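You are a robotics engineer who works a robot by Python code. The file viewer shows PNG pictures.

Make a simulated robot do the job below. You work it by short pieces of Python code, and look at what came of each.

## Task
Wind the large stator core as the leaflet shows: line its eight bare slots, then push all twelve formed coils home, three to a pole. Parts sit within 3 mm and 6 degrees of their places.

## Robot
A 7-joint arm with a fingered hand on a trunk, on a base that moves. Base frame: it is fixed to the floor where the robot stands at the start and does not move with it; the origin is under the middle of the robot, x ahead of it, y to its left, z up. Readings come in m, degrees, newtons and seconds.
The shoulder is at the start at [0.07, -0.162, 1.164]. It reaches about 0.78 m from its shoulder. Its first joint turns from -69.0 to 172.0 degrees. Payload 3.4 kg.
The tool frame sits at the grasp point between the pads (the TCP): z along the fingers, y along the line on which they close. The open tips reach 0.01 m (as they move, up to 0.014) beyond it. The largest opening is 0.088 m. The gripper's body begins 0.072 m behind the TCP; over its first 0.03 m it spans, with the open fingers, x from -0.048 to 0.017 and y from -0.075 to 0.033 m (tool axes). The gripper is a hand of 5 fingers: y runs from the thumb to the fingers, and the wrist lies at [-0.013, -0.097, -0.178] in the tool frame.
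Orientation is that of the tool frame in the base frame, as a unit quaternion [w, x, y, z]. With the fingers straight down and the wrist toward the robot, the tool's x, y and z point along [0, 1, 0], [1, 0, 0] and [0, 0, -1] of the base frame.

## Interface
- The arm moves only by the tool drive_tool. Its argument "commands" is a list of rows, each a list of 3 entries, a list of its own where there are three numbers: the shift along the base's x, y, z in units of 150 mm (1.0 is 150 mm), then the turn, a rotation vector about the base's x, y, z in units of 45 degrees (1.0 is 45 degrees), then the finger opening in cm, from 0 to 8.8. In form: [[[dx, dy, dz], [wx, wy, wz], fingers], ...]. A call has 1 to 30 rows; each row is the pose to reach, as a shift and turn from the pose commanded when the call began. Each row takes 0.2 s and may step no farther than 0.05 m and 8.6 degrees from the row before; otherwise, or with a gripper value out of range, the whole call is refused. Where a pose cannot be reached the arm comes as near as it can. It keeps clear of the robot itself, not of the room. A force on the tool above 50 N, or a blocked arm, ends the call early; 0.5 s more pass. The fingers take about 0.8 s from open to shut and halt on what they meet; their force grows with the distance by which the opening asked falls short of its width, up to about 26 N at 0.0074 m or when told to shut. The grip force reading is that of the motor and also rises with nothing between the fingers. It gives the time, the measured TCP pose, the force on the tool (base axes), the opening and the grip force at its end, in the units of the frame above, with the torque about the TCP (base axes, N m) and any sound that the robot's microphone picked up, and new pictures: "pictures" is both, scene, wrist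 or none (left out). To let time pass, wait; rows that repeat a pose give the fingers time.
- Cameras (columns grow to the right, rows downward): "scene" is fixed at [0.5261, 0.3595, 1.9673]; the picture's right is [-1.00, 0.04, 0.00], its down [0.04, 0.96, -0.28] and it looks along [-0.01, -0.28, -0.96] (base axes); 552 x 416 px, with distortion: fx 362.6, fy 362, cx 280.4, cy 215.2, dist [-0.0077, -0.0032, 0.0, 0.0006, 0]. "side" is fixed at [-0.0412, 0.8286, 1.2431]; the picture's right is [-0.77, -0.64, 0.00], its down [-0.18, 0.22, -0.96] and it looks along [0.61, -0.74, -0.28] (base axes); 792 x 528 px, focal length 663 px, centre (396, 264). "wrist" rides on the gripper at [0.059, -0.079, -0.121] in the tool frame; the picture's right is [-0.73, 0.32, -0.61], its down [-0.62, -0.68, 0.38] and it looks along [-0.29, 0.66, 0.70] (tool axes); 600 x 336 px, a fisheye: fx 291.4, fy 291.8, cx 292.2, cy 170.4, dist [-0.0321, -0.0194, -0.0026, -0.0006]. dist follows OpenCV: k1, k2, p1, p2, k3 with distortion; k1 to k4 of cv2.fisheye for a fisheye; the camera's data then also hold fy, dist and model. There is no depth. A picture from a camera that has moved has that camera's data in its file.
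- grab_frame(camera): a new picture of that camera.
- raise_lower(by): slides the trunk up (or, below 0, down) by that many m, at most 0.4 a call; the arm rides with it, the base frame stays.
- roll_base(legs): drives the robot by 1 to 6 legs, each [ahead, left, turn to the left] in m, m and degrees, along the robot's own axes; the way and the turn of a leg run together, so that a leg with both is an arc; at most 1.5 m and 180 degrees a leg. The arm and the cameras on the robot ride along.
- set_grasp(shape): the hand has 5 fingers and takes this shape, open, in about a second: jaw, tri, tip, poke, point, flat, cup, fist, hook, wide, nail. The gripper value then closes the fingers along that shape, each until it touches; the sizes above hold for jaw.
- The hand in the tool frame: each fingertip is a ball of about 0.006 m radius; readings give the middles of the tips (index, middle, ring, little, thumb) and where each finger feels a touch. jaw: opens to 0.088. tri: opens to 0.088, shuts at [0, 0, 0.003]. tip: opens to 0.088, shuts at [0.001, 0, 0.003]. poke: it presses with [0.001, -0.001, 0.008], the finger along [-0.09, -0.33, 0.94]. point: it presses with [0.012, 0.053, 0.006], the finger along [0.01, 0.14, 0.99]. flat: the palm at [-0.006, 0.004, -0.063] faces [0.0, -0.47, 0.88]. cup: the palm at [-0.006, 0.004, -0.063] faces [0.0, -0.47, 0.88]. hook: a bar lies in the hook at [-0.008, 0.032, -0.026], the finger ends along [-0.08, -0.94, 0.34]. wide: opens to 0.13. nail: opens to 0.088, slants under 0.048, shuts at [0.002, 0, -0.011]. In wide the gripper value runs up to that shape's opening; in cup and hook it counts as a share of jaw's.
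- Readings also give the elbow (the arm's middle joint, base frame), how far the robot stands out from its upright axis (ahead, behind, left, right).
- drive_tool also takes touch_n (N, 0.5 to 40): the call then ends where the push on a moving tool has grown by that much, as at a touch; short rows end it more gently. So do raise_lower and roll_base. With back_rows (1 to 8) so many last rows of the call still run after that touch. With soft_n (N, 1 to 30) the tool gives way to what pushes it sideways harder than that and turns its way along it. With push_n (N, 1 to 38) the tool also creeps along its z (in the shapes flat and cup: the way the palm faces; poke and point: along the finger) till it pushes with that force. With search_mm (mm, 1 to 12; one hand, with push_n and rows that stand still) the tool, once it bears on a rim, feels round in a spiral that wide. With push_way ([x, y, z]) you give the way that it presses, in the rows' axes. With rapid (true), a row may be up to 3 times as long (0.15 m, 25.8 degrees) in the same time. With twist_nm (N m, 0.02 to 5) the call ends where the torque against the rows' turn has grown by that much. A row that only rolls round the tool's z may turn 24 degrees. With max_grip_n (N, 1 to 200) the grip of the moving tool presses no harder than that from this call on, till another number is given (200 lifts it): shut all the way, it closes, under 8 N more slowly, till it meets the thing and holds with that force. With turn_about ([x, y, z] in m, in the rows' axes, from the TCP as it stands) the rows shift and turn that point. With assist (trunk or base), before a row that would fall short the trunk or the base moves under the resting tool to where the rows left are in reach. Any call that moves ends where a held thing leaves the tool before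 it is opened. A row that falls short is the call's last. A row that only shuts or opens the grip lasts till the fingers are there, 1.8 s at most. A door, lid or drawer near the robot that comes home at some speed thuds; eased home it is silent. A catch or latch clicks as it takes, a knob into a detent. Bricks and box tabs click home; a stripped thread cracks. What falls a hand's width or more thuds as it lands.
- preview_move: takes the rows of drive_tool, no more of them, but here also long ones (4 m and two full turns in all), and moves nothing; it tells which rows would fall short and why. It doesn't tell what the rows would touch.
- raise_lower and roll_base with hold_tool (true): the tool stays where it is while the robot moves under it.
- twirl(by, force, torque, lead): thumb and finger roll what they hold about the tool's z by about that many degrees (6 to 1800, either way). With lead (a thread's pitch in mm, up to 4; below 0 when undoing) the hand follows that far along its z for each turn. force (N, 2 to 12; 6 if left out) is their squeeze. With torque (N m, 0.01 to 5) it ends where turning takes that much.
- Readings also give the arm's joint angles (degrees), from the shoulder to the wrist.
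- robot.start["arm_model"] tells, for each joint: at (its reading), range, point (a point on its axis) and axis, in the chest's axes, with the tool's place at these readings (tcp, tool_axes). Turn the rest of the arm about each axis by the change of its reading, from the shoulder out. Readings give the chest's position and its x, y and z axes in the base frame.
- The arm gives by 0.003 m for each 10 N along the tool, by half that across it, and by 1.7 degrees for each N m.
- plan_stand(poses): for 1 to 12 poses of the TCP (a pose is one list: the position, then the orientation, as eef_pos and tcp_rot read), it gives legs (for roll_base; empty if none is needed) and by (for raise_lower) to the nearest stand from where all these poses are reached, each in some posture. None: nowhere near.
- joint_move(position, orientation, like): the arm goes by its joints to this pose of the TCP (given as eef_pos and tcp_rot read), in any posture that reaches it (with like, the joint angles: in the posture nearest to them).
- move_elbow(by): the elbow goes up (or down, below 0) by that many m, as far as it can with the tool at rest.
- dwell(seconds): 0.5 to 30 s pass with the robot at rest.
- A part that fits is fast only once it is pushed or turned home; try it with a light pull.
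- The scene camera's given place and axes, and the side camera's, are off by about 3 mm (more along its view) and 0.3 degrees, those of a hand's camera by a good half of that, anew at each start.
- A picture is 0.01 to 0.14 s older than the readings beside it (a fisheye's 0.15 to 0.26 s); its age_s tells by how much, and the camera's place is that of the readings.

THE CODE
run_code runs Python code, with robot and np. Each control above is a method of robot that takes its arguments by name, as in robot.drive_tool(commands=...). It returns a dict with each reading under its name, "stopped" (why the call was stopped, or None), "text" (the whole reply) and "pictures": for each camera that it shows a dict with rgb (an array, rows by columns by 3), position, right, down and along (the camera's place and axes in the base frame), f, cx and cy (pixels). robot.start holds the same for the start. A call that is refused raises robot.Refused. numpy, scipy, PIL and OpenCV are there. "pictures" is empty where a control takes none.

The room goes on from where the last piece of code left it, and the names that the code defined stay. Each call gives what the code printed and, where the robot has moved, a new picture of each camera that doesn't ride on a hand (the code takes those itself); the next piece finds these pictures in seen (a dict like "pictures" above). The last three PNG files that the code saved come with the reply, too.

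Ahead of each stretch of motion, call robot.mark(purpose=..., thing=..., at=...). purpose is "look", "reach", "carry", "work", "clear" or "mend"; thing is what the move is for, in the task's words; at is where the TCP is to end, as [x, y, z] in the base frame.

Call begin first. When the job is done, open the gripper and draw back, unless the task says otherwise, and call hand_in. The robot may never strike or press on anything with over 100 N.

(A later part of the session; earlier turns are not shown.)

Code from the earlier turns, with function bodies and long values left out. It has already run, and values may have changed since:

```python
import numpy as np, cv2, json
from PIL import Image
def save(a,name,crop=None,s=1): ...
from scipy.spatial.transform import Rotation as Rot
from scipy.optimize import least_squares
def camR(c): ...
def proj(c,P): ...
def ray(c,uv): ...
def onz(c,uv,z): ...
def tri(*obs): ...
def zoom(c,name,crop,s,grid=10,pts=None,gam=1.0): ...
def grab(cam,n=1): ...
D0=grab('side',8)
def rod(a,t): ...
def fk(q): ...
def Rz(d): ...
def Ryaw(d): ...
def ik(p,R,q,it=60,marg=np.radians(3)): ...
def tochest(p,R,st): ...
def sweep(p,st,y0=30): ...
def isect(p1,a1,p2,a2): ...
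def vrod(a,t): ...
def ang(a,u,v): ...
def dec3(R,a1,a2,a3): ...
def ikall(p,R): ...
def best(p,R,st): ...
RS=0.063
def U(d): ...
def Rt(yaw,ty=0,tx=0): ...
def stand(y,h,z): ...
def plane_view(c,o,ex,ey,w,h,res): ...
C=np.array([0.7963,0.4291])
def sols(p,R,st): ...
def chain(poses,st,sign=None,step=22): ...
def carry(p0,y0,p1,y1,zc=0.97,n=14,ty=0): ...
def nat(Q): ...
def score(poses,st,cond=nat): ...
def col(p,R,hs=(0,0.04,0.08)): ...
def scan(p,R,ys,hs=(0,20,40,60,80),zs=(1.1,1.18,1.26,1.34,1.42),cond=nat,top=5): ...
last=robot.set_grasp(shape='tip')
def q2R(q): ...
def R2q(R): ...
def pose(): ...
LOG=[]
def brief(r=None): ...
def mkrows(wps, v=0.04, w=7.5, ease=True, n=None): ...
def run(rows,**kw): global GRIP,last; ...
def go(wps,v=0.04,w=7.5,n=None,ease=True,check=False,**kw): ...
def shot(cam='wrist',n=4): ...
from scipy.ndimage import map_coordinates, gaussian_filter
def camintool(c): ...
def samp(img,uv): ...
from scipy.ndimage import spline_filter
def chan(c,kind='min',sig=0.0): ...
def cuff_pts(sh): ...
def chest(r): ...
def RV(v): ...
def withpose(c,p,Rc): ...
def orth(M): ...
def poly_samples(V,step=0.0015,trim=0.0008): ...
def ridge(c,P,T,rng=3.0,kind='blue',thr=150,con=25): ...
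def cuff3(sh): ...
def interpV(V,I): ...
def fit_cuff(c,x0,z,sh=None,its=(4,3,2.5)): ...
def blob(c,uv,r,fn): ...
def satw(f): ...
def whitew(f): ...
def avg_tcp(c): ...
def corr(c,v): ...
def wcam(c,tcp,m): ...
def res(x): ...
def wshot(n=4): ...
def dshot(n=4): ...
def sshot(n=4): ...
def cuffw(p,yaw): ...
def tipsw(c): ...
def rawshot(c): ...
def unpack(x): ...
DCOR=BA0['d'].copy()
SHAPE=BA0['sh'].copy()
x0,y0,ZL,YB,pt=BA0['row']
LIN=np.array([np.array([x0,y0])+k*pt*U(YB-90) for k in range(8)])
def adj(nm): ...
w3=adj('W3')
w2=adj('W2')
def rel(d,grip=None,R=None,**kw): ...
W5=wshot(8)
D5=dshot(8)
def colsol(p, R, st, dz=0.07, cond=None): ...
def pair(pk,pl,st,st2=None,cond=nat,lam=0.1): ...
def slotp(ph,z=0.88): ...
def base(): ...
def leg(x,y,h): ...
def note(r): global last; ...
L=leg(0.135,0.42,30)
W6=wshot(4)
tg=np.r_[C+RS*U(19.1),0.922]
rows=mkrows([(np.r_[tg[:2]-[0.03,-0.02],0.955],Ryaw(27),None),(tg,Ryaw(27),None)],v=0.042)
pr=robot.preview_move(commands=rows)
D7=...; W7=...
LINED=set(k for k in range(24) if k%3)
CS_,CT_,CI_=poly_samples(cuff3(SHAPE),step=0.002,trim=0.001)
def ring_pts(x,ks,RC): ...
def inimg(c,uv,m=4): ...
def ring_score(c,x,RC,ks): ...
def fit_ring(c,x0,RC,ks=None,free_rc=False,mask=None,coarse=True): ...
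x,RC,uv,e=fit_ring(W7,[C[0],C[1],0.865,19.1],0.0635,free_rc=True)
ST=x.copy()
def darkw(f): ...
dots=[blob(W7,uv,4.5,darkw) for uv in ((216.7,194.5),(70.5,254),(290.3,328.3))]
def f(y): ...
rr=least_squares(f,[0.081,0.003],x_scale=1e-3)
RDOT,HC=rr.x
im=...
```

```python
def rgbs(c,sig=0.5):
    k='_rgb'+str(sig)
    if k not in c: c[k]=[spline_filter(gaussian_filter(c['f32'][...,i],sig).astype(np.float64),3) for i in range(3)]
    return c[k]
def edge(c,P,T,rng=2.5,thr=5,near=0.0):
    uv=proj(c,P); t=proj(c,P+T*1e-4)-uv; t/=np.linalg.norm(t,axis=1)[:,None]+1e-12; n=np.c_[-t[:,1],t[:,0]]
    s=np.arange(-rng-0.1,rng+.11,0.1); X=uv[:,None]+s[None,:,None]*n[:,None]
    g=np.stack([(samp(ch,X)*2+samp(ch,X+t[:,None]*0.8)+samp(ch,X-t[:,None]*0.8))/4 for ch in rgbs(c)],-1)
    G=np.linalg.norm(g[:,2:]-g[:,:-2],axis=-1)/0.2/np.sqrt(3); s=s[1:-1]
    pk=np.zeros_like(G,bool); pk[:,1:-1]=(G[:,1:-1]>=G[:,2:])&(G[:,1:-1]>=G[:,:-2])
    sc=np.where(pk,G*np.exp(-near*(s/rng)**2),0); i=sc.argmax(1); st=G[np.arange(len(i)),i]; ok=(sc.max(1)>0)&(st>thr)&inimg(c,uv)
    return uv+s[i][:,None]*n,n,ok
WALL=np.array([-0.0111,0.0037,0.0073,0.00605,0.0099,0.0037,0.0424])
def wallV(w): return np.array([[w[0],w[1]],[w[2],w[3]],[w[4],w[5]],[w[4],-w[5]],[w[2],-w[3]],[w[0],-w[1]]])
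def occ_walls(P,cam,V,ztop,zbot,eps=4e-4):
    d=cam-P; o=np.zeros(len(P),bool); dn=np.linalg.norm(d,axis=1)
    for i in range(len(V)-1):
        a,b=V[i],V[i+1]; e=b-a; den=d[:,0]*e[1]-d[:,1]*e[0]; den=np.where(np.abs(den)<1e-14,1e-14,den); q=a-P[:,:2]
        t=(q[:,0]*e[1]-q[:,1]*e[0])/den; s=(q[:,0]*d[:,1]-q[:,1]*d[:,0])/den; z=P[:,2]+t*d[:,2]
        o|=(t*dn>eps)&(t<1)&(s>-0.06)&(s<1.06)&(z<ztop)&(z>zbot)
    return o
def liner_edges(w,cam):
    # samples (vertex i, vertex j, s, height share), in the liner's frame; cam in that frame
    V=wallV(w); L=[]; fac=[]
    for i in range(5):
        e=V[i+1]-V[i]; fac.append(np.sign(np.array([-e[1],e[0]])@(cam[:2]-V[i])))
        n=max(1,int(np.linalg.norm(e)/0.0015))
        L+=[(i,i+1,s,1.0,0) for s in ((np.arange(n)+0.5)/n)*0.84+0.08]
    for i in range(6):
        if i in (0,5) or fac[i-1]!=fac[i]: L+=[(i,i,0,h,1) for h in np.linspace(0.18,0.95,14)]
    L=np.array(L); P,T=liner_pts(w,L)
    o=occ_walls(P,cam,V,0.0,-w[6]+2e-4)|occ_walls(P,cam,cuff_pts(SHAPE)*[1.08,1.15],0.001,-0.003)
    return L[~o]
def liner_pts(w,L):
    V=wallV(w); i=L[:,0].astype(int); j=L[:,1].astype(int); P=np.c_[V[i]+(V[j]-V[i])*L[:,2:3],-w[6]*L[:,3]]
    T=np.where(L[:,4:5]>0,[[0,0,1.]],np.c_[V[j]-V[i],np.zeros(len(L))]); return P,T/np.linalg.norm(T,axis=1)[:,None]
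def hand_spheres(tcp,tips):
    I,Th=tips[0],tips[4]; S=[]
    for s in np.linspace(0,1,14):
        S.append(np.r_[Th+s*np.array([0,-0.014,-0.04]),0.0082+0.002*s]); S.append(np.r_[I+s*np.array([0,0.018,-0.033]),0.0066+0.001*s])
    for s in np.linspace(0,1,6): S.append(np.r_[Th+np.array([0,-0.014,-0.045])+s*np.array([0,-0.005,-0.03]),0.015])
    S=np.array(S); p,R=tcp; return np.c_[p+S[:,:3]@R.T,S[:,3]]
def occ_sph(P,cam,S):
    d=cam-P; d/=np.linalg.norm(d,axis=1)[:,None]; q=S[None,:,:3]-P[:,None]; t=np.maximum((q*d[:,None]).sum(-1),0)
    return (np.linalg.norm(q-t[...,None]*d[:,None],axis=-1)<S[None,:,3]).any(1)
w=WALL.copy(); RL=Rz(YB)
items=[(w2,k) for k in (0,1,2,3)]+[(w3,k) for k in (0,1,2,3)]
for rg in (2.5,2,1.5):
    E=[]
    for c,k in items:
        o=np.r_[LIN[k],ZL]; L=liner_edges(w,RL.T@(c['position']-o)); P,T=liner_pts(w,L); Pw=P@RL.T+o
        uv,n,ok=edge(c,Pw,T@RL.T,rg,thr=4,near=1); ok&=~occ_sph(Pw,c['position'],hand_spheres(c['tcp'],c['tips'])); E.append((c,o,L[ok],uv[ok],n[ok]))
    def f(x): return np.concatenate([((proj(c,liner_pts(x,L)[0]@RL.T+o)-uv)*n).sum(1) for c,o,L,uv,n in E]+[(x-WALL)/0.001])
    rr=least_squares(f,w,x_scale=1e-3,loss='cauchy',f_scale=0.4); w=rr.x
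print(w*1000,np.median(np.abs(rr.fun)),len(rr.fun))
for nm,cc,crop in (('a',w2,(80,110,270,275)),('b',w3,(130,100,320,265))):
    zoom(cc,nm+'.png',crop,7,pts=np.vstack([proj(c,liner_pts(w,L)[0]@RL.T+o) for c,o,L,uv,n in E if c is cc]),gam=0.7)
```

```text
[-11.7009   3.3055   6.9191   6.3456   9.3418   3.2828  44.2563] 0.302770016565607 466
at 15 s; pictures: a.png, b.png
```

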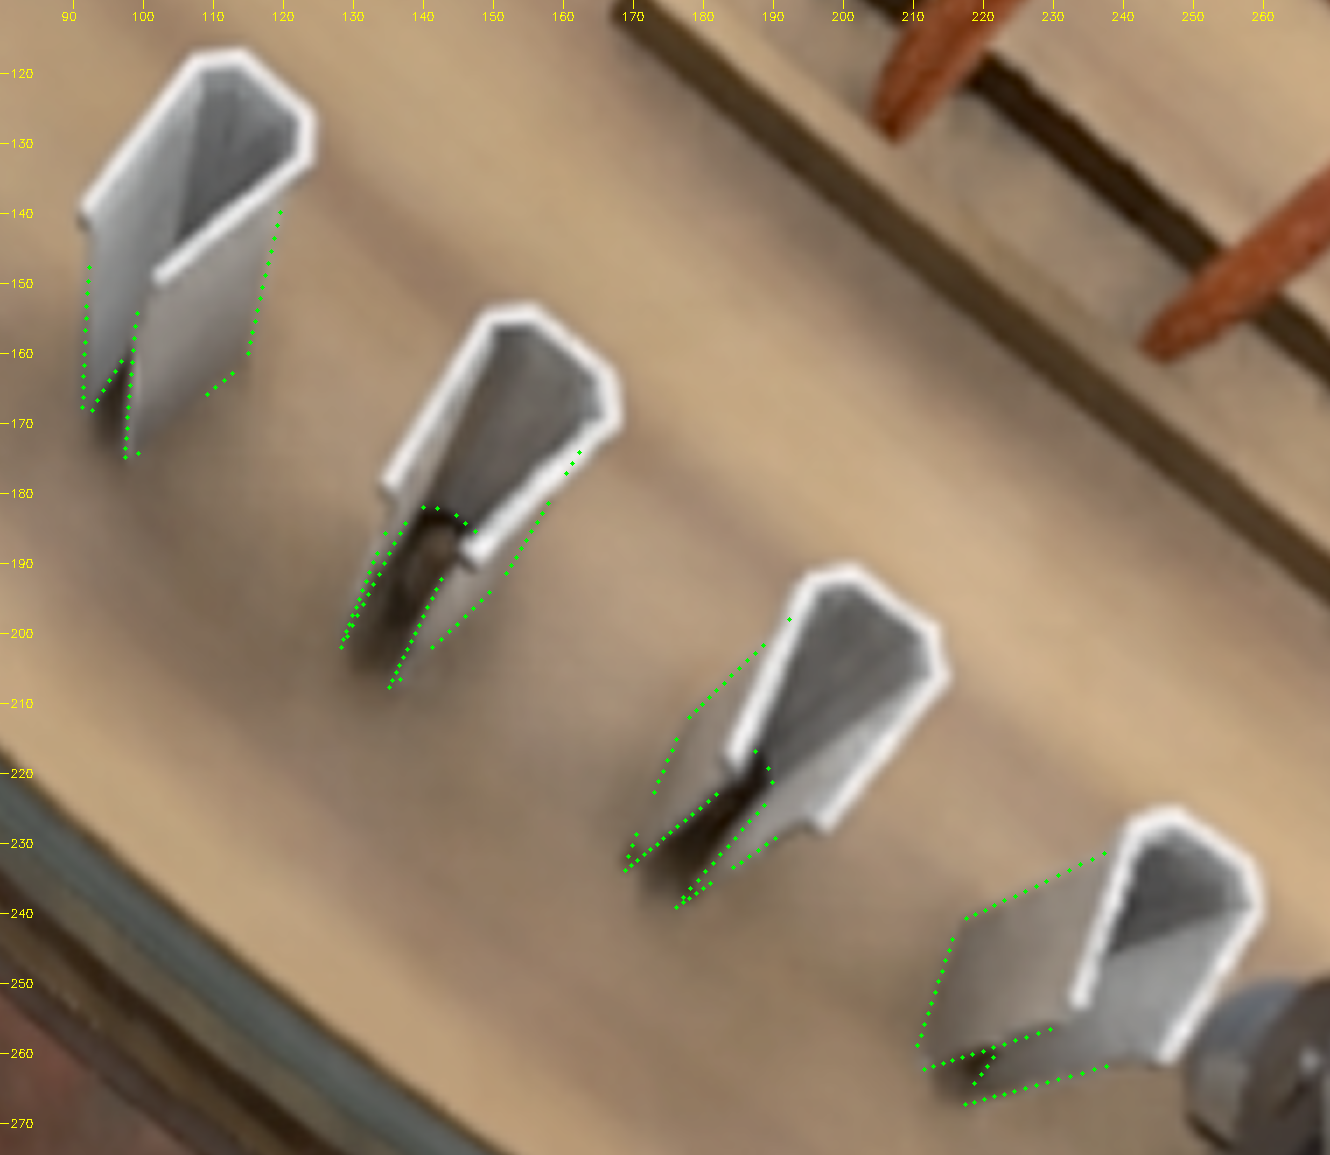

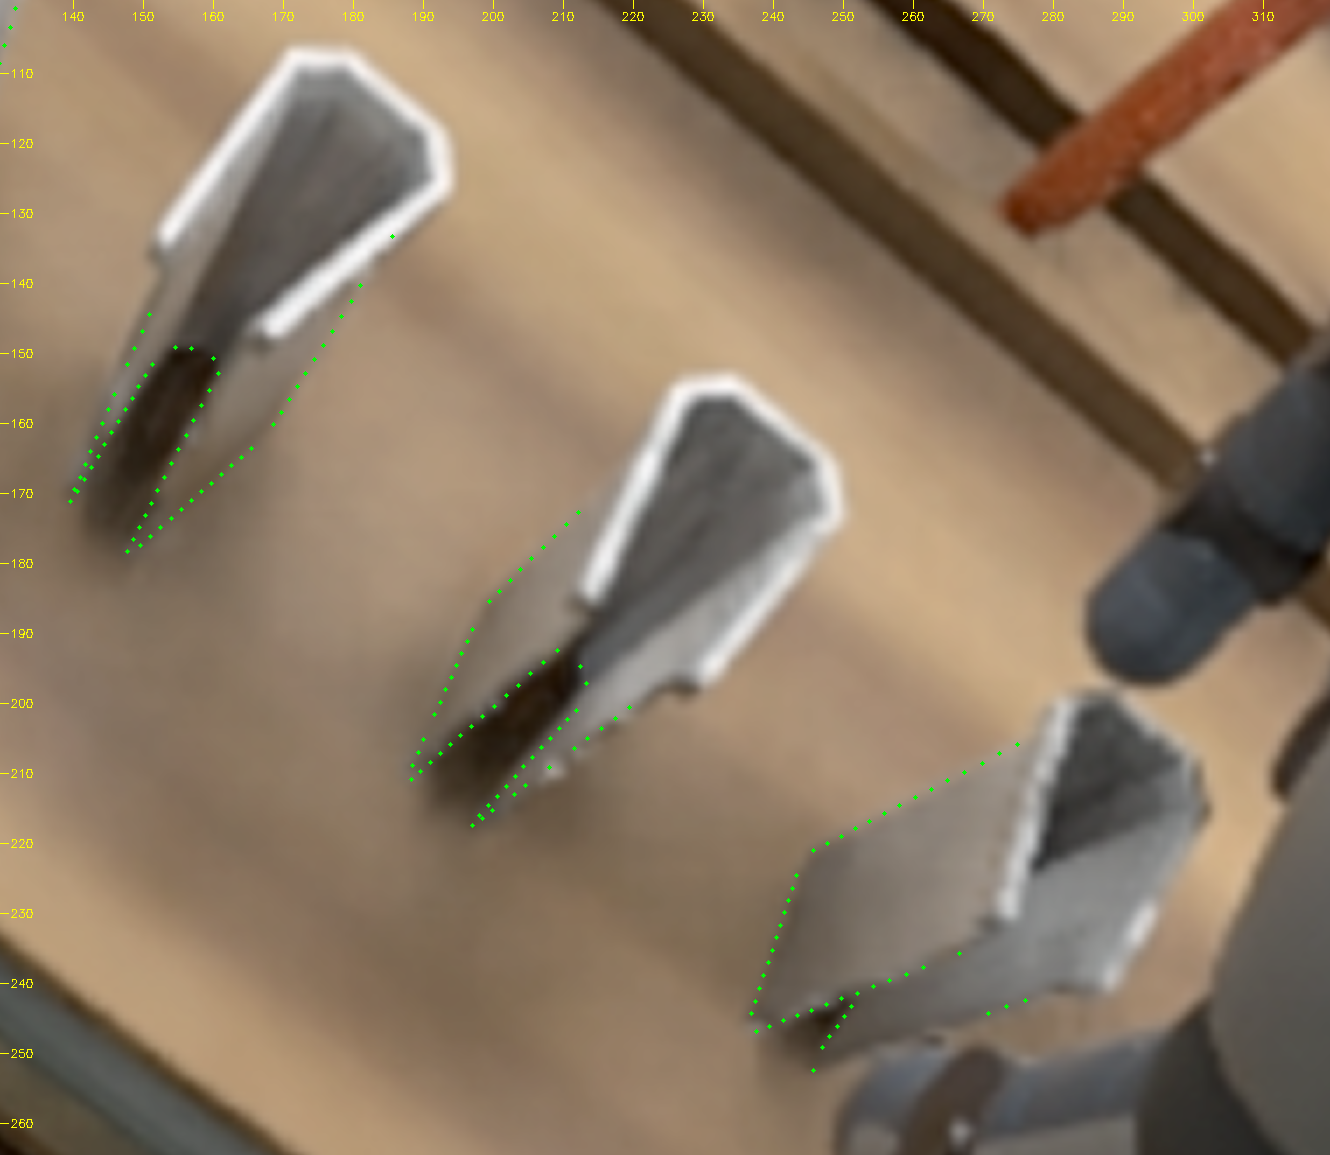

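```python
HT=0.00025
def liner_edges(w,cam):
    V=wallV(w); L=[]; fac=[]; NO=[]
    for i in range(5):
        e=V[i+1]-V[i]; no=np.array([-e[1],e[0]])/np.linalg.norm(e); NO.append(no); fac.append(np.sign(no@(cam[:2]-V[i])))
        n=max(1,int(np.linalg.norm(e)/0.0015))
        L+=[(i,i+1,s,1.0,0,*(no*fac[i]*HT)) for s in ((np.arange(n)+0.5)/n)*0.84+0.08]
    for i in range(6):
        if i in (0,5):
            k=0 if i==0 else 4; e=V[1 if i==0 else 4]-V[i]; v=V[i]-cam[:2]; pr=np.array([-v[1],v[0]]); pr*=-np.sign(pr@e); off=NO[k]*np.sign(NO[k]@pr)*HT
        elif fac[i-1]!=fac[i]: off=(NO[i-1]+NO[i])/2*HT*1.15
        else: continue
        L+=[(i,i,0,h,1,*off) for h in np.linspace(0.18,0.95,14)]
    L=np.array(L); P,T=liner_pts(w,L)
    o=occ_walls(P,cam,V,0.0,-w[6]+2e-4,eps=1.2e-3)|occ_walls(P,cam,cuff_pts(SHAPE)*[1.08,1.15],0.001,-0.003)
    return L[~o]
def liner_pts(w,L):
    V=wallV(w); i=L[:,0].astype(int); j=L[:,1].astype(int); P=np.c_[V[i]+(V[j]-V[i])*L[:,2:3]+L[:,5:7],-w[6]*L[:,3]]
    T=np.where(L[:,4:5]>0,[[0,0,1.]],np.c_[V[j]-V[i],np.zeros(len(L))]); return P,T/np.linalg.norm(T,axis=1)[:,None]
d0=corr(D0,DCOR)
w=np.array([-0.0115,0.0035,0.007,0.006,0.0095,0.0035,0.043]); WP=w.copy()
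items=[(w2,k) for k in (0,1,2,3)]+[(w3,k) for k in (0,1,2,3)]+[(d0,k) for k in range(7)]
for rg in (2,1.5,1.5):
    E=[]
    for c,k in items:
        o=np.r_[LIN[k],ZL]; L=liner_edges(w,RL.T@(c['position']-o))
        if c is d0: L=L[(L[:,4]==0)|(L[:,3]>0.55)|(k==0)]
        P,T=liner_pts(w,L); Pw=P@RL.T+o
        uv,n,ok=edge(c,Pw,T@RL.T,rg,thr=4,near=1)
        if c is not d0: ok&=~occ_sph(Pw,c['position'],hand_spheres(c['tcp'],c['tips']))
        E.append((c,o,L[ok],uv[ok],n[ok]))
    def f(x): return np.concatenate([((proj(c,liner_pts(x,L)[0]@RL.T+o)-uv)*n).sum(1) for c,o,L,uv,n in E]+[(x-WP)/0.002])
    rr=least_squares(f,w,x_scale=1e-3,loss='cauchy',f_scale=0.4); w=rr.x
print(w*1000,np.median(np.abs(rr.fun)),len(rr.fun)); WALL=w.copy()
zoom(d0,'a.png',(410,295,520,390),9,pts=np.vstack([proj(c,liner_pts(w,L)[0]@RL.T+o) for c,o,L,uv,n in E if c is d0]),gam=0.7)
CF_,CFT_,_=poly_samples(cuff3(SHAPE),step=0.0012)
def fit_liner(cams,p0,R0,tcp,tips,rgs=(4,3,2,1.5),prior=None,show=None):
    p,R=p0.copy(),R0.copy(); HS=hand_spheres(tcp,tips)
    for rg in rgs:
        E=[]
        for c in cams:
            wr=c.get('model')=='fisheye'; r_=rg if wr else max(rg*0.6,1.3)
            L=liner_edges(WALL,R.T@(c['position']-p)); P,T=liner_pts(WALL,L); Pw=P@R.T+p
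            uv,n,ok=edge(c,Pw,T@R.T,r_,thr=4,near=1); ok&=~occ_sph(Pw,c['position'],HS)
            if 'zmin' in c: ok&=Pw[:,2]>c['zmin']
            E.append((c,P[ok],uv[ok],n[ok],1.0))
            Pw=CF_@R.T+p; uv,n,ok=ridge(c,Pw,CFT_@R.T,max(r_,2.5) if wr else 1.6,thr=90,con=12); ok&=~occ_sph(Pw,c['position'],HS); E.append((c,CF_[ok],uv[ok],n[ok],1.0 if wr else 0.5))
        def f(x):
            Rn=RV(x[3:])@R; pn=p+x[:3]
            pr=np.r_[(pn-p0)/0.004,Rot.from_matrix(Rn@R0.T).as_rotvec()/0.15]*0.3 if prior is None else prior(pn,Rn)
            return np.concatenate([wt*((proj(c,P@Rn.T+pn)-uv)*n).sum(1) for c,P,uv,n,wt in E if len(P)]+[pr])
        rr=least_squares(f,np.zeros(6),x_scale=[1e-3]*3+[0.02]*3,loss='cauchy',f_scale=0.2*rg); p=p+rr.x[:3]; R=RV(rr.x[3:])@R
    if show:
        for c,nm in zip(cams,show):
            uv=np.vstack([proj(c,P@R.T+p) for cc,P,_,_,_ in E if cc is c and len(P)]); m=uv.mean(0).astype(int); h=55 if c.get('model')=='fisheye' else 35
            zoom(c,nm,(m[0]-h,m[1]-h,m[0]+h,m[1]+h),440/h,pts=uv,gam=0.75)
    return p,R,np.median(np.abs(rr.fun)),[len(e[1]) for e in E]
def ypr(R): return np.round(Rot.from_matrix(R).as_euler('ZYX',degrees=True),1)
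tp,tR=W7['tcp']
for cams,sh in (([W7],None),([W7,D7],('b.png','c.png'))):
    p,R,e,n=fit_liner(cams,tp+tR@[0,-0.003,-0.005],Rz(19),W7['tcp'],W7['tips'],show=sh); print(p,ypr(R),e,n,'in tool',tR.T@(p-tp),'bottom',p+R@[0,0,-WALL[6]])
print('slot',ST[:2]+RC*U(ST[3]))
```

```text
[-11.4318   3.5373   6.762    6.199    8.6737   3.6562  43.1404] 0.2099246493176814 644
[0.8501 0.4479 0.928 ] [33.1 -7.5 -3.6] 0.20914547056899685 [45, 11] in tool [-0.0003 -0.0049 -0.0053] bottom [0.8563 0.4487 0.8854]
[0.8492 0.448  0.9292] [33.6 -7.4 -3.9] 0.19292908201162914 [44, 11, 36, 13] in tool [ 0.0002 -0.0057 -0.0065] bottom [0.8554 0.4486 0.8865]
slot [0.8634 0.4516]
at 15 s; pictures: a.png, b.png, c.png
```

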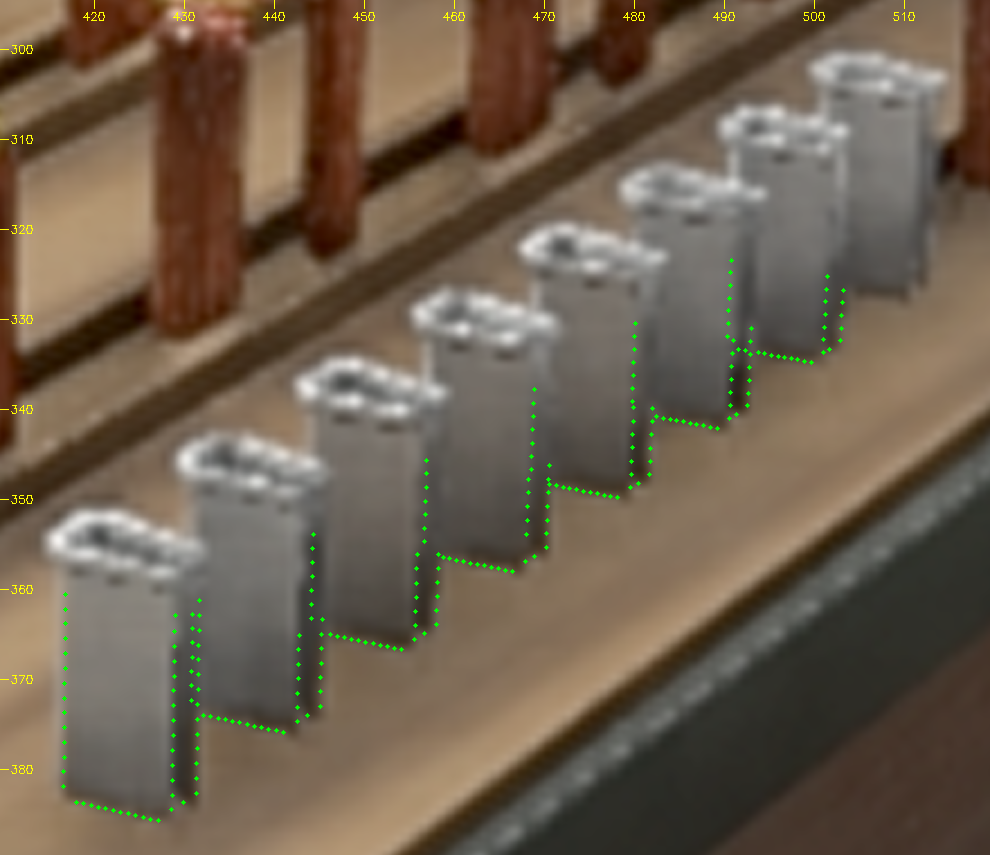

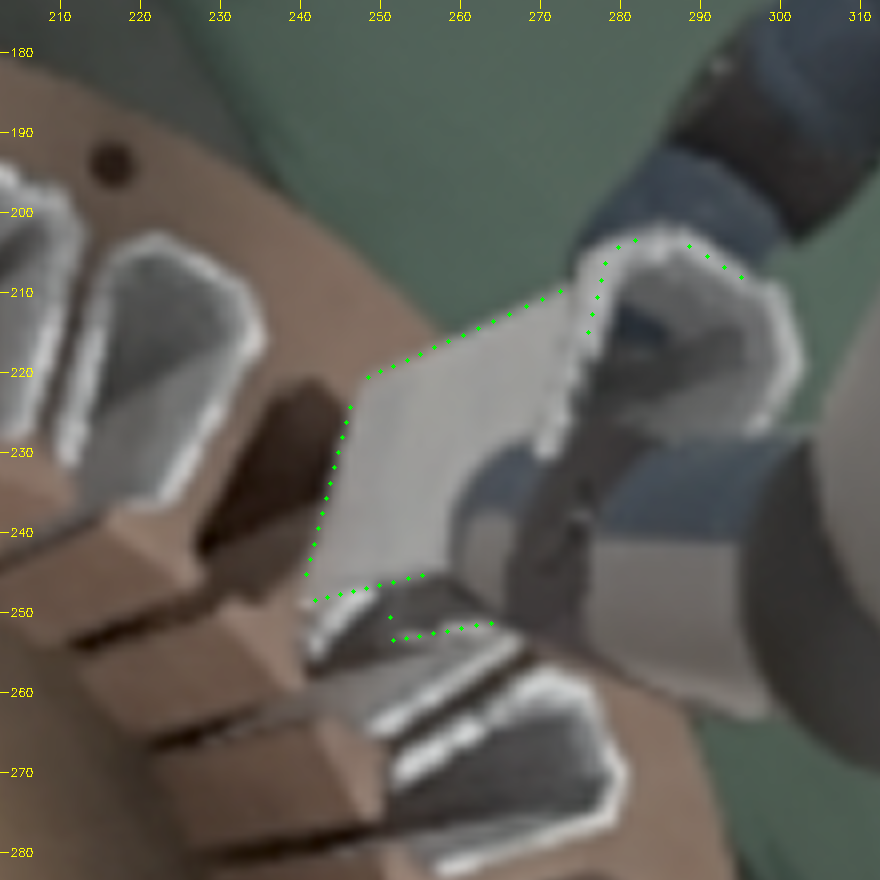

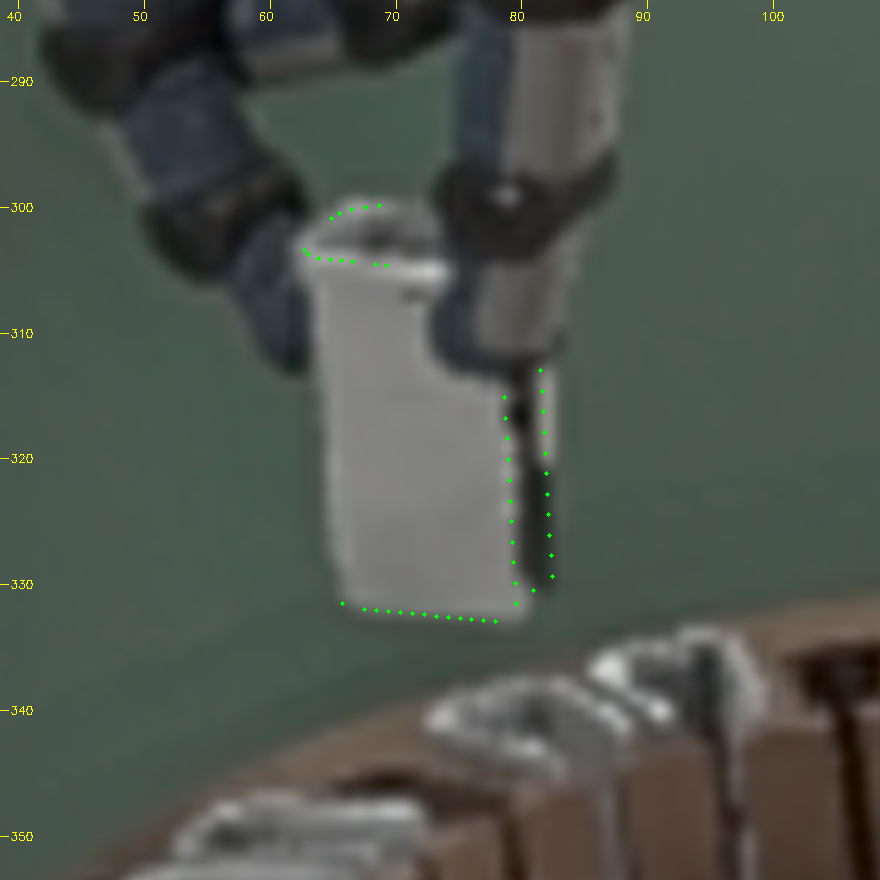

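```python
def occ_walls(P,cam,V,ztop,zbot,eps=4e-4,skip=None):
    d=cam-P; o=np.zeros(len(P),bool); dn=np.linalg.norm(d,axis=1)
    for i in range(len(V)-1):
        a,b=V[i],V[i+1]; e=b-a; den=d[:,0]*e[1]-d[:,1]*e[0]; den=np.where(np.abs(den)<1e-14,1e-14,den); q=a-P[:,:2]
        t=(q[:,0]*e[1]-q[:,1]*e[0])/den; s=(q[:,0]*d[:,1]-q[:,1]*d[:,0])/den; z=P[:,2]+t*d[:,2]
        h=(t*dn>eps)&(t<1)&(s>-0.02)&(s<1.02)&(z<ztop)&(z>zbot)
        if skip is not None: h&=~skip(i)
        o|=h
    return o
def liner_edges(w,cam):
    V=wallV(w); L=[]; fac=[]; NO=[]
    for i in range(5):
        e=V[i+1]-V[i]; no=np.array([-e[1],e[0]])/np.linalg.norm(e); NO.append(no); fac.append(np.sign(no@(cam[:2]-V[i])))
        n=max(1,int(np.linalg.norm(e)/0.0015))
        L+=[(i,i+1,s,1.0,0,*(no*fac[i]*HT)) for s in ((np.arange(n)+0.5)/n)*0.84+0.08]
    for i in range(6):
        if i in (0,5):
            k=0 if i==0 else 4; e=V[1 if i==0 else 4]-V[i]; v=V[i]-cam[:2]; pr=np.array([-v[1],v[0]]); pr*=-np.sign(pr@e); off=NO[k]*np.sign(NO[k]@pr)*HT
        elif fac[i-1]!=fac[i]: off=(NO[i-1]+NO[i])/2*HT*1.15
        else: continue
        L+=[(i,i,0,h,1,*off) for h in np.linspace(0.18,0.95,14)]
    L=np.array(L); P,T=liner_pts(w,L)
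    o=occ_walls(P,cam,V,0.0,-w[6]+2e-4,eps=1e-3,skip=lambda i:(L[:,0]==i)|((L[:,4]>0)&(L[:,0]==i+1)))|occ_walls(P,cam,cuff_pts(SHAPE)*[1.06,1.1],0.001,-0.003)
    return L[~o]
def hand_spheres(tcp,tips):
    I,Th=tips[0],tips[4]; S=[]
    for s in np.linspace(0,1,14):
        S.append(np.r_[Th+s*np.array([0,-0.016,-0.04]),0.0072+0.001*s]); S.append(np.r_[I+s*np.array([0,0.018,-0.033]),0.0055+0.001*s])
    for s in np.linspace(0,1,6): S.append(np.r_[Th+np.array([0,-0.016,-0.05])+s*np.array([0,-0.005,-0.03]),0.012])
    S=np.array(S); p,R=tcp; return np.c_[p+S[:,:3]@R.T,S[:,3]]
# bare slot outline
SL=np.array([-0.01165,0.004,0.008,0.0064,0.0106,0.00405])
def slot_pts(s,ks,st,hc):
    V=np.c_[wallV(np.r_[s,0]),np.zeros(6)]; P=[];T=[]
    I=[(0,a) for a in np.linspace(.1,.92,9)]+[(1,.5)]+[(2,a) for a in (.2,.4,.6,.8)]+[(3,.5)]+[(4,a) for a in np.linspace(.08,.9,9)]
    p=np.vstack([interpV(V,I),[[s[0],0.0025,0],[s[0],-0.0025,0]]]); t=np.vstack([[(V[i+1]-V[i])/np.linalg.norm(V[i+1]-V[i]) for i,_ in I],[[0,1,0]]*2])
    for k in ks:
        Rk=Rz(st[3]+15*k); P.append((p+[RC,0,-hc])@Rk.T+st[:3]); T.append(t@Rk.T)
    return np.vstack(P),np.vstack(T)
ks=[3,6,9,21]; y=np.r_[SL,HC]
for rg in (2,1.5):
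    P,T=slot_pts(y[:6],ks,ST,y[6]); uv,n,ok=edge(W7,P,T,rg)
    rr=least_squares(lambda y:((proj(W7,slot_pts(y[:6],ks,ST,y[6])[0])-uv)*n).sum(1)[ok],y,x_scale=1e-3,loss='cauchy',f_scale=0.3); y=rr.x
print('slot',y*1000,np.median(np.abs(rr.fun))); SL=y[:6]; HC=y[6]
# joint shape fit
WALL[4]=0.0095
held=[]
for Wc,Dc,yw in ((W5,D5,0),(W7,D7,30)):
    tp,tR=Wc['tcp']; p,R,e,n=fit_liner([Wc,Dc] if Wc is W7 else [Wc],tp+tR@[0,-0.004,-0.005],Rz(yw),Wc['tcp'],Wc['tips']); print(p,ypr(R),e,n,tR.T@(p-tp)); held.append([p,R,[Wc,Dc] if Wc is W7 else [Wc],hand_spheres(Wc['tcp'],Wc['tips'])])
w=WALL.copy(); WP=np.array([-0.0113,0.0036,0.0072,0.006,0.0097,0.0037,0.043])
for rg in (2,1.5,1.5):
    E=[];Hh=[]
    for c,k in items:
        o=np.r_[LIN[k],ZL]; L=liner_edges(w,RL.T@(c['position']-o))
        if c is d0: L=L[(L[:,4]==0)|(L[:,3]>0.55)|(k==0)]
        P,T=liner_pts(w,L); Pw=P@RL.T+o; uv,n,ok=edge(c,Pw,T@RL.T,rg,thr=4,near=1)
        if c is not d0: ok&=~occ_sph(Pw,c['position'],hand_spheres(c['tcp'],c['tips']))
        E.append((c,o,L[ok],uv[ok],n[ok]))
    for j,(p,R,cs,HS) in enumerate(held):
        for c in cs:
            L=liner_edges(w,R.T@(c['position']-p)); P,T=liner_pts(w,L); Pw=P@R.T+p; uv,n,ok=edge(c,Pw,T@R.T,rg,thr=4,near=1); ok&=~occ_sph(Pw,c['position'],HS); Hh.append((j,c,L[ok],None,uv[ok],n[ok]))
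            Pw=CF_@R.T+p; uv,n,ok=ridge(c,Pw,CFT_@R.T,2.5 if c.get('model') else 1.6,thr=90,con=12); ok&=~occ_sph(Pw,c['position'],HS); Hh.append((j,c,None,CF_[ok],uv[ok],n[ok]))
    def f(x):
        r=[((proj(c,liner_pts(x[:7],L)[0]@RL.T+o)-uv)*n).sum(1)*0.6 for c,o,L,uv,n in E]+[(x[:7]-WP)/0.001]
        for j,c,L,P,uv,n in Hh:
            d=x[7+6*j:13+6*j]; Pl=liner_pts(x[:7],L)[0] if L is not None else P
            r.append(((proj(c,Pl@(RV(d[3:])@held[j][1]).T+held[j][0]+d[:3])-uv)*n).sum(1))
        return np.concatenate(r)
    rr=least_squares(f,np.r_[w,np.zeros(12)],x_scale='jac',loss='cauchy',f_scale=0.4); w=rr.x[:7]
    for j in range(2): d=rr.x[7+6*j:13+6*j]; held[j][0]=held[j][0]+d[:3]; held[j][1]=RV(d[3:])@held[j][1]
print('wall',w*1000); WALL=w
for cams,sh in (([W7],None),([W7,D7],('b.png','c.png'))):
    p,R,e,n=fit_liner(cams,held[1][0],held[1][1],W7['tcp'],W7['tips'],rgs=(2,1.5,1.5),show=sh); print(p,ypr(R),e,n,'in tool',tR.T@(p-tp),'bottom',p+R@[0,0,-WALL[6]])
_=fit_liner([W5],held[0][0],held[0][1],W5['tcp'],W5['tips'],rgs=(1.5,),show=('a.png',))
```

```text
slot [-12.1344   4.2465   6.6791   6.7234  10.2267  22.4477   3.0608] 0.14617649464156468
[0.4785 0.0278 0.9184] [11.4 -2.6 -4.6] 0.1409119906354751 [48, 30] [ 0.0007 -0.004  -0.0065]
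[0.849  0.4481 0.9297] [33.2 -5.9 -2.7] 0.18879836800037306 [38, 17, 54, 12] [ 0.0004 -0.0058 -0.0069]
wall [-11.4219   3.4819   6.8263   6.1582   8.9145   3.6132  43.1726]
[0.847  0.4481 0.9316] [32.2 -8.5 -4.1] 0.14835158390630168 [47, 19] in tool [ 0.0013 -0.0075 -0.0088] bottom [0.854  0.4488 0.889 ]
[0.8493 0.448  0.9293] [33.5 -7.2 -3.7] 0.2004098592691009 [46, 17, 54, 14] in tool [ 0.0002 -0.0055 -0.0065] bottom [0.8554 0.4486 0.8865]
at 15 s; pictures: b.png, c.png, a.png
```

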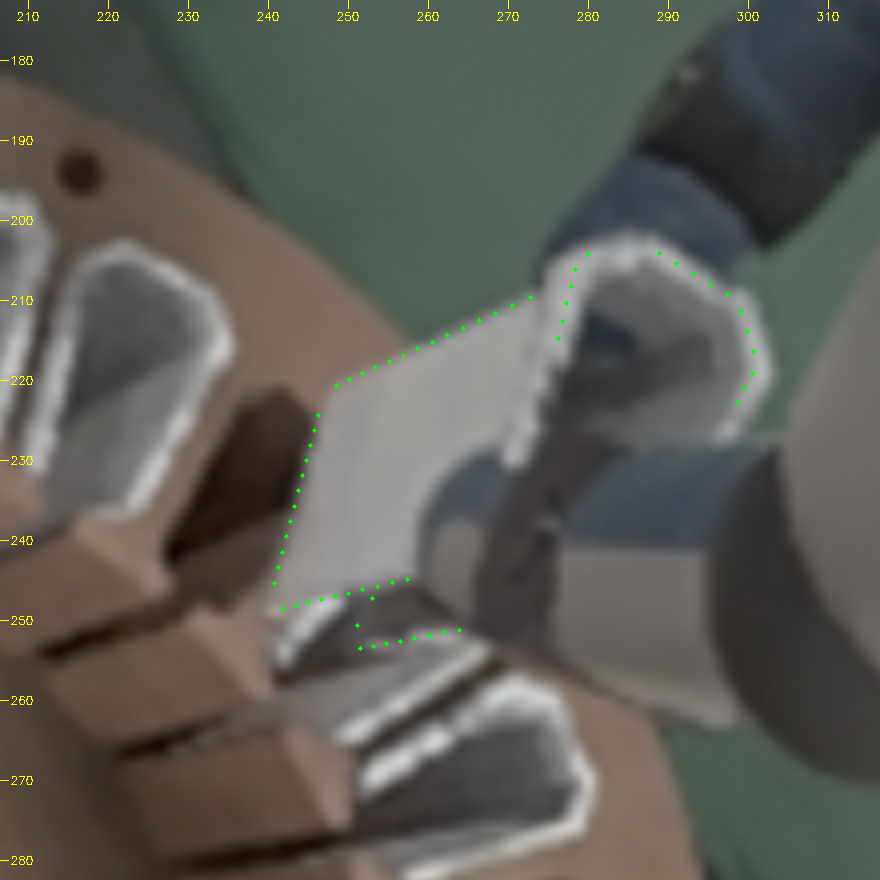

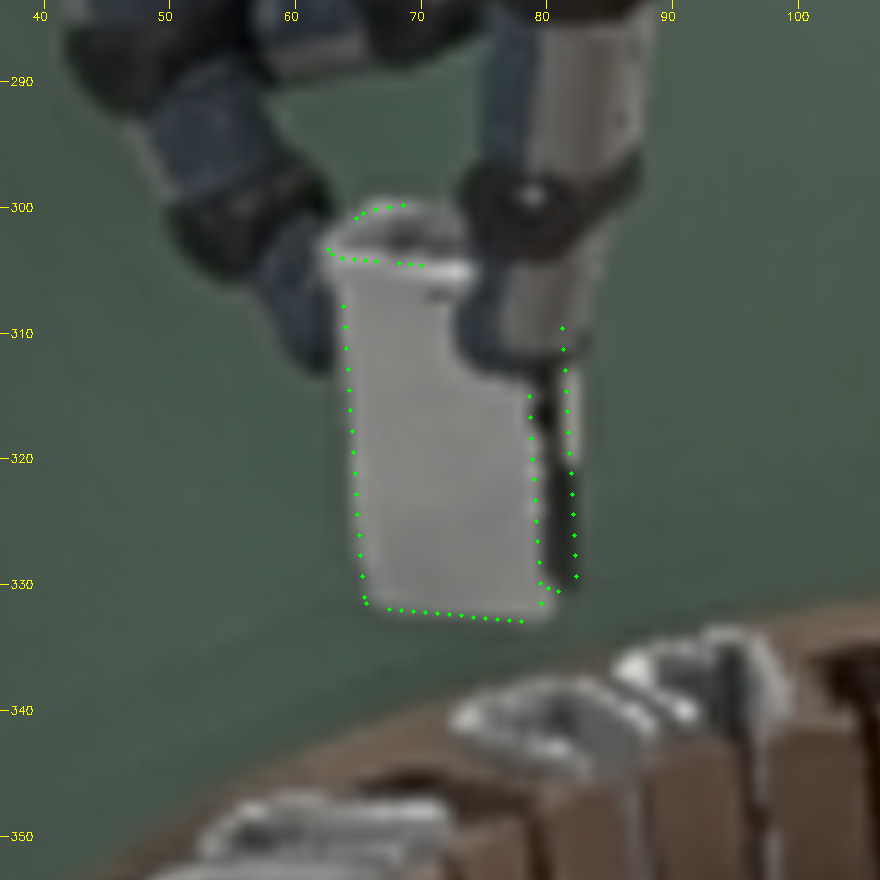

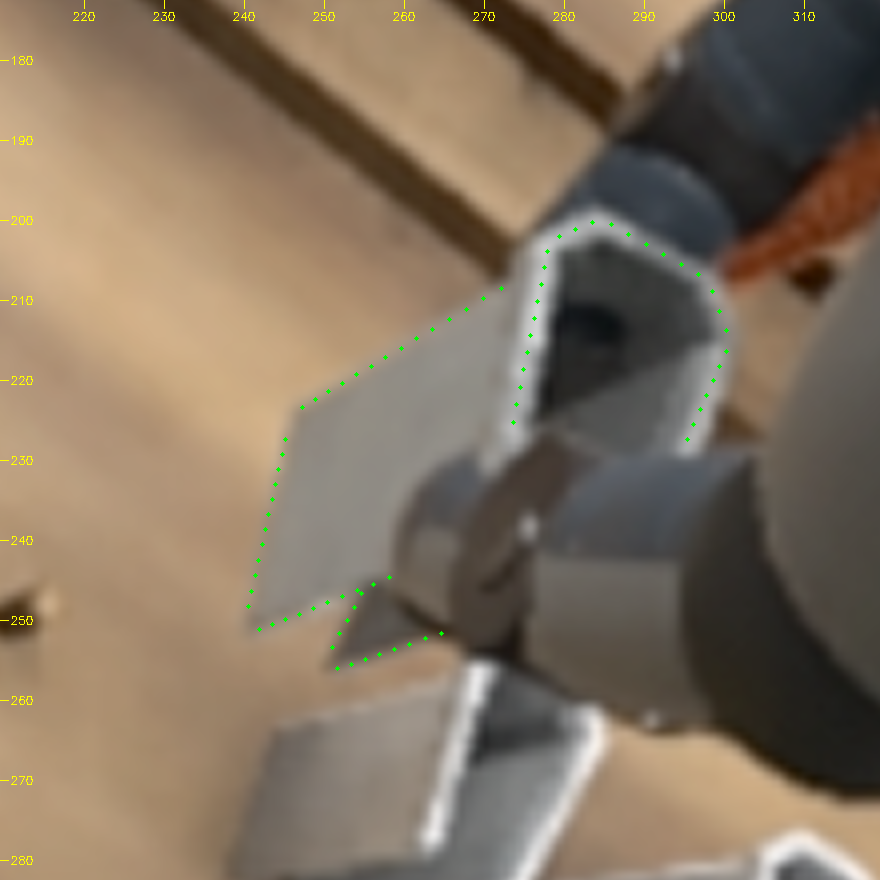

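```python
SL[5]=0.0041; SL[2]=0.0075; SL[3]=0.0068
def rim_pts(R,n=90,dz=None):
    a=np.radians(np.arange(n)*360/n); return np.c_[ST[0]+R*np.cos(a),ST[1]+R*np.sin(a),np.full(n,ST[2]-HC)],np.c_[-np.sin(a),np.cos(a),0*a]
P,T=rim_pts(0.0885); uv,n,ok=edge(W7,P,T,3); ok&=~occ_sph(P,W7['position'],hand_spheres(W7['tcp'],W7['tips'])*[1,1,1,2])
rr=least_squares(lambda y:((proj(W7,rim_pts(y[0])[0])-uv)*n).sum(1)[ok],[0.0885],x_scale=1e-3,loss='cauchy',f_scale=0.3); ROUT=rr.x[0]; print('rim',ROUT,np.median(np.abs(rr.fun)))
def moved(c,v,about=None):
    about=c['position'] if about is None else about; Rv=RV(v[3:])
    d=withpose(c,about+v[:3]+Rv@(c['position']-about),camR(c)@Rv.T)
    if 'tcp' in c: d['tcp']=(about+v[:3]+Rv@(c['tcp'][0]-about),Rv@c['tcp'][1])
    return d
OCC=lambda P,cam: np.zeros(len(P),bool)
def reg(c,verbose=True,coarse=True):
    ks=sorted(LINED); P,T=ring_pts(ST,ks,RC); HS=hand_spheres(c['tcp'],c['tips'])*[1,1,1,1.3]
    ok=inimg(c,proj(c,P))&~occ_sph(P,c['position'],HS)&~OCC(P,c['position']); P,T=P[ok],T[ok]; c0=c
    Pr,Tr=rim_pts(ROUT); ok=inimg(c,proj(c,Pr))&~occ_sph(Pr,c['position'],HS*[1,1,1,1.5])&~OCC(Pr,c['position']); Pr,Tr=Pr[ok],Tr[ok]
    v=np.zeros(6)
    if coarse:
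        g=np.arange(-0.003,0.0031,0.00075); im=chan(c,'blue',1.0)
        b=max((samp(im,proj(c,P-[dx,dy,dz])).mean(),dx,dy,dz) for dx in g for dy in g for dz in (-0.0015,0,0.0015)); v[:3]=b[1:]
    for rg in (2.5,2,2):
        c=moved(c0,v); uv,n,ok=ridge(c,P,T,rg,thr=100,con=15); u2,n2,ok2=edge(c,Pr,Tr,rg,thr=6,near=1)
        def f(v):
            cc=moved(c0,v); return np.r_[((proj(cc,P[ok])-uv[ok])*n[ok]).sum(1),((proj(cc,Pr[ok2])-u2[ok2])*n2[ok2]).sum(1),v[3:]/0.002*0.4,v[:3]/0.002*0.3]
        rr=least_squares(f,v,x_scale=[1e-3]*3+[3e-3]*3,loss='cauchy',f_scale=0.3); v=rr.x
    if verbose: print('reg',np.round(v[:3]*1000,1),np.round(np.degrees(v[3:]),2),ok.sum(),ok2.sum(),round(np.median(np.abs(rr.fun)),2))
    return moved(c0,v)
W7r=reg(W7)
# side camera onto the stator
P,T=ring_pts(ST,sorted(LINED),RC); uv,n,ok=ridge(D7,P,T,1.3,thr=120,con=8); Pr,Tr=rim_pts(ROUT); u2,n2,ok2=edge(D7,Pr,Tr,1.5,thr=6)
hid=lambda uv:(uv[:,0]>116)&(uv[:,1]>371-(uv[:,0]-117)*0.43); ok&=~hid(uv); ok2&=~hid(u2)
def f(v):
    cc=moved(D7,v); return np.r_[((proj(cc,P[ok])-uv[ok])*n[ok]).sum(1),2*((proj(cc,Pr[ok2])-u2[ok2])*n2[ok2]).sum(1),v[3:]/0.002*0.3,v[:3]/0.002*0.3]
rr=least_squares(f,np.zeros(6),x_scale=1e-3,loss='cauchy',f_scale=0.3); DS=moved(D7,rr.x); print(rr.x,proj(DS,ST[:3])-proj(D7,ST[:3]),ok.sum(),ok2.sum())
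def dshotS(n=4): return withpose(grab('side',n),DS['position'],camR(DS))
p,R,e,n=fit_liner([W7r,DS],p,R,W7r['tcp'],W7r['tips'],rgs=(2,1.5,1.5)); print(p,ypr(R),e,n)
def intool(tcp,p,R): return tcp[1].T@(p-tcp[0]),tcp[1].T@R
def fromtool(tcp,h): return tcp[0]+tcp[1]@h[0],tcp[1]@h[1]
HELD=intool(W7r['tcp'],p,R)
def goal_pose(tcp,held,gp,gR):
    # the reading pose that puts the held part at gp,gR
    Rn=gR@held[1].T; pn=gp-Rn@held[0]; p0,R0=pose(); return p0+(pn-tcp[0]),Rn@tcp[1].T@R0
def liner_goal(k,zb): return np.r_[ST[:2]+(RC+0.0002)*U(ST[3]+15*k),zb+WALL[6]],Rz(ST[3]+15*k)
gp,gR=goal_pose(W7r['tcp'],HELD,*liner_goal(0,0.8655)); print(gp)
go([(gp,gR,None)],v=0.012,w=5)
def look_liner(k,held,show=('a.png','b.png'),side=True,rgs=(3,2,1.5,1.5)):
    Wc=reg(wshot(6)); Dc=dshotS(6); p,R=fromtool(Wc['tcp'],held)
    for c in (Wc,Dc): c['zmin']=ST[2]-HC
    p,R,e,n=fit_liner([Wc,Dc] if side else [Wc],p,R,Wc['tcp'],Wc['tips'],rgs=rgs,show=show); gp,gR=liner_goal(k,0); b=p+R@[0,0,-WALL[6]]
    h=intool(Wc['tcp'],p,R)
    print('bottom err (rad,tan) mm',np.round((gR.T@(b-gp))[:2]*1000,2),'above face %.1f'%((b[2]-ST[2]+HC)*1000),'ypr',ypr(gR.T@R),'fit',round(e,2),n,'in tool',np.round(h[0]*1000,1))
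    return Wc,Dc,h
Wc,Dc,HELD=look_liner(0,HELD)
```

```text
rim 0.0881483272579285 0.2114128617671105
reg [-0. -0.  0.] [0. 0. 0.] 230 42 0.1
[ 0.0003 -0.0017 -0.0035 -0.0011 -0.0016  0.0017] [[-0.0131 -0.6979]] 145 66
[0.8504 0.4479 0.928 ] [34.2 -6.7 -3.5] 0.20700881626234674 [46, 19, 53, 11]
[0.8677 0.454  0.903 ]
t 16.6 pos [0.8659 0.4536 0.9006] yaw 12.0 F [0.1, -0.1, 0.7] T [-0.01, -0.02, 0.04] w 0.0104 ff 3.6 stop None
    touch: [[0.0009, 0.0063, 0.0043], -, -, -, [0.0012, -0.0151, 0.0066]] | joints allow a turn about the tool's z of: [50.0, -30.0]
reg [ 3.5 -0.8 -1.2] [-0.08 -0.09  0.32] 188 30 0.1
bottom err (rad,tan) mm [ 2.78 -1.93] above face 3.5 ypr [ 0.  -1.3 -0.7] fit 0.2 [43, 18, 56, 10] in tool [-0.2 -5.2 -5.6]
at 17 s; pictures: scene, side, a.png, b.png
```

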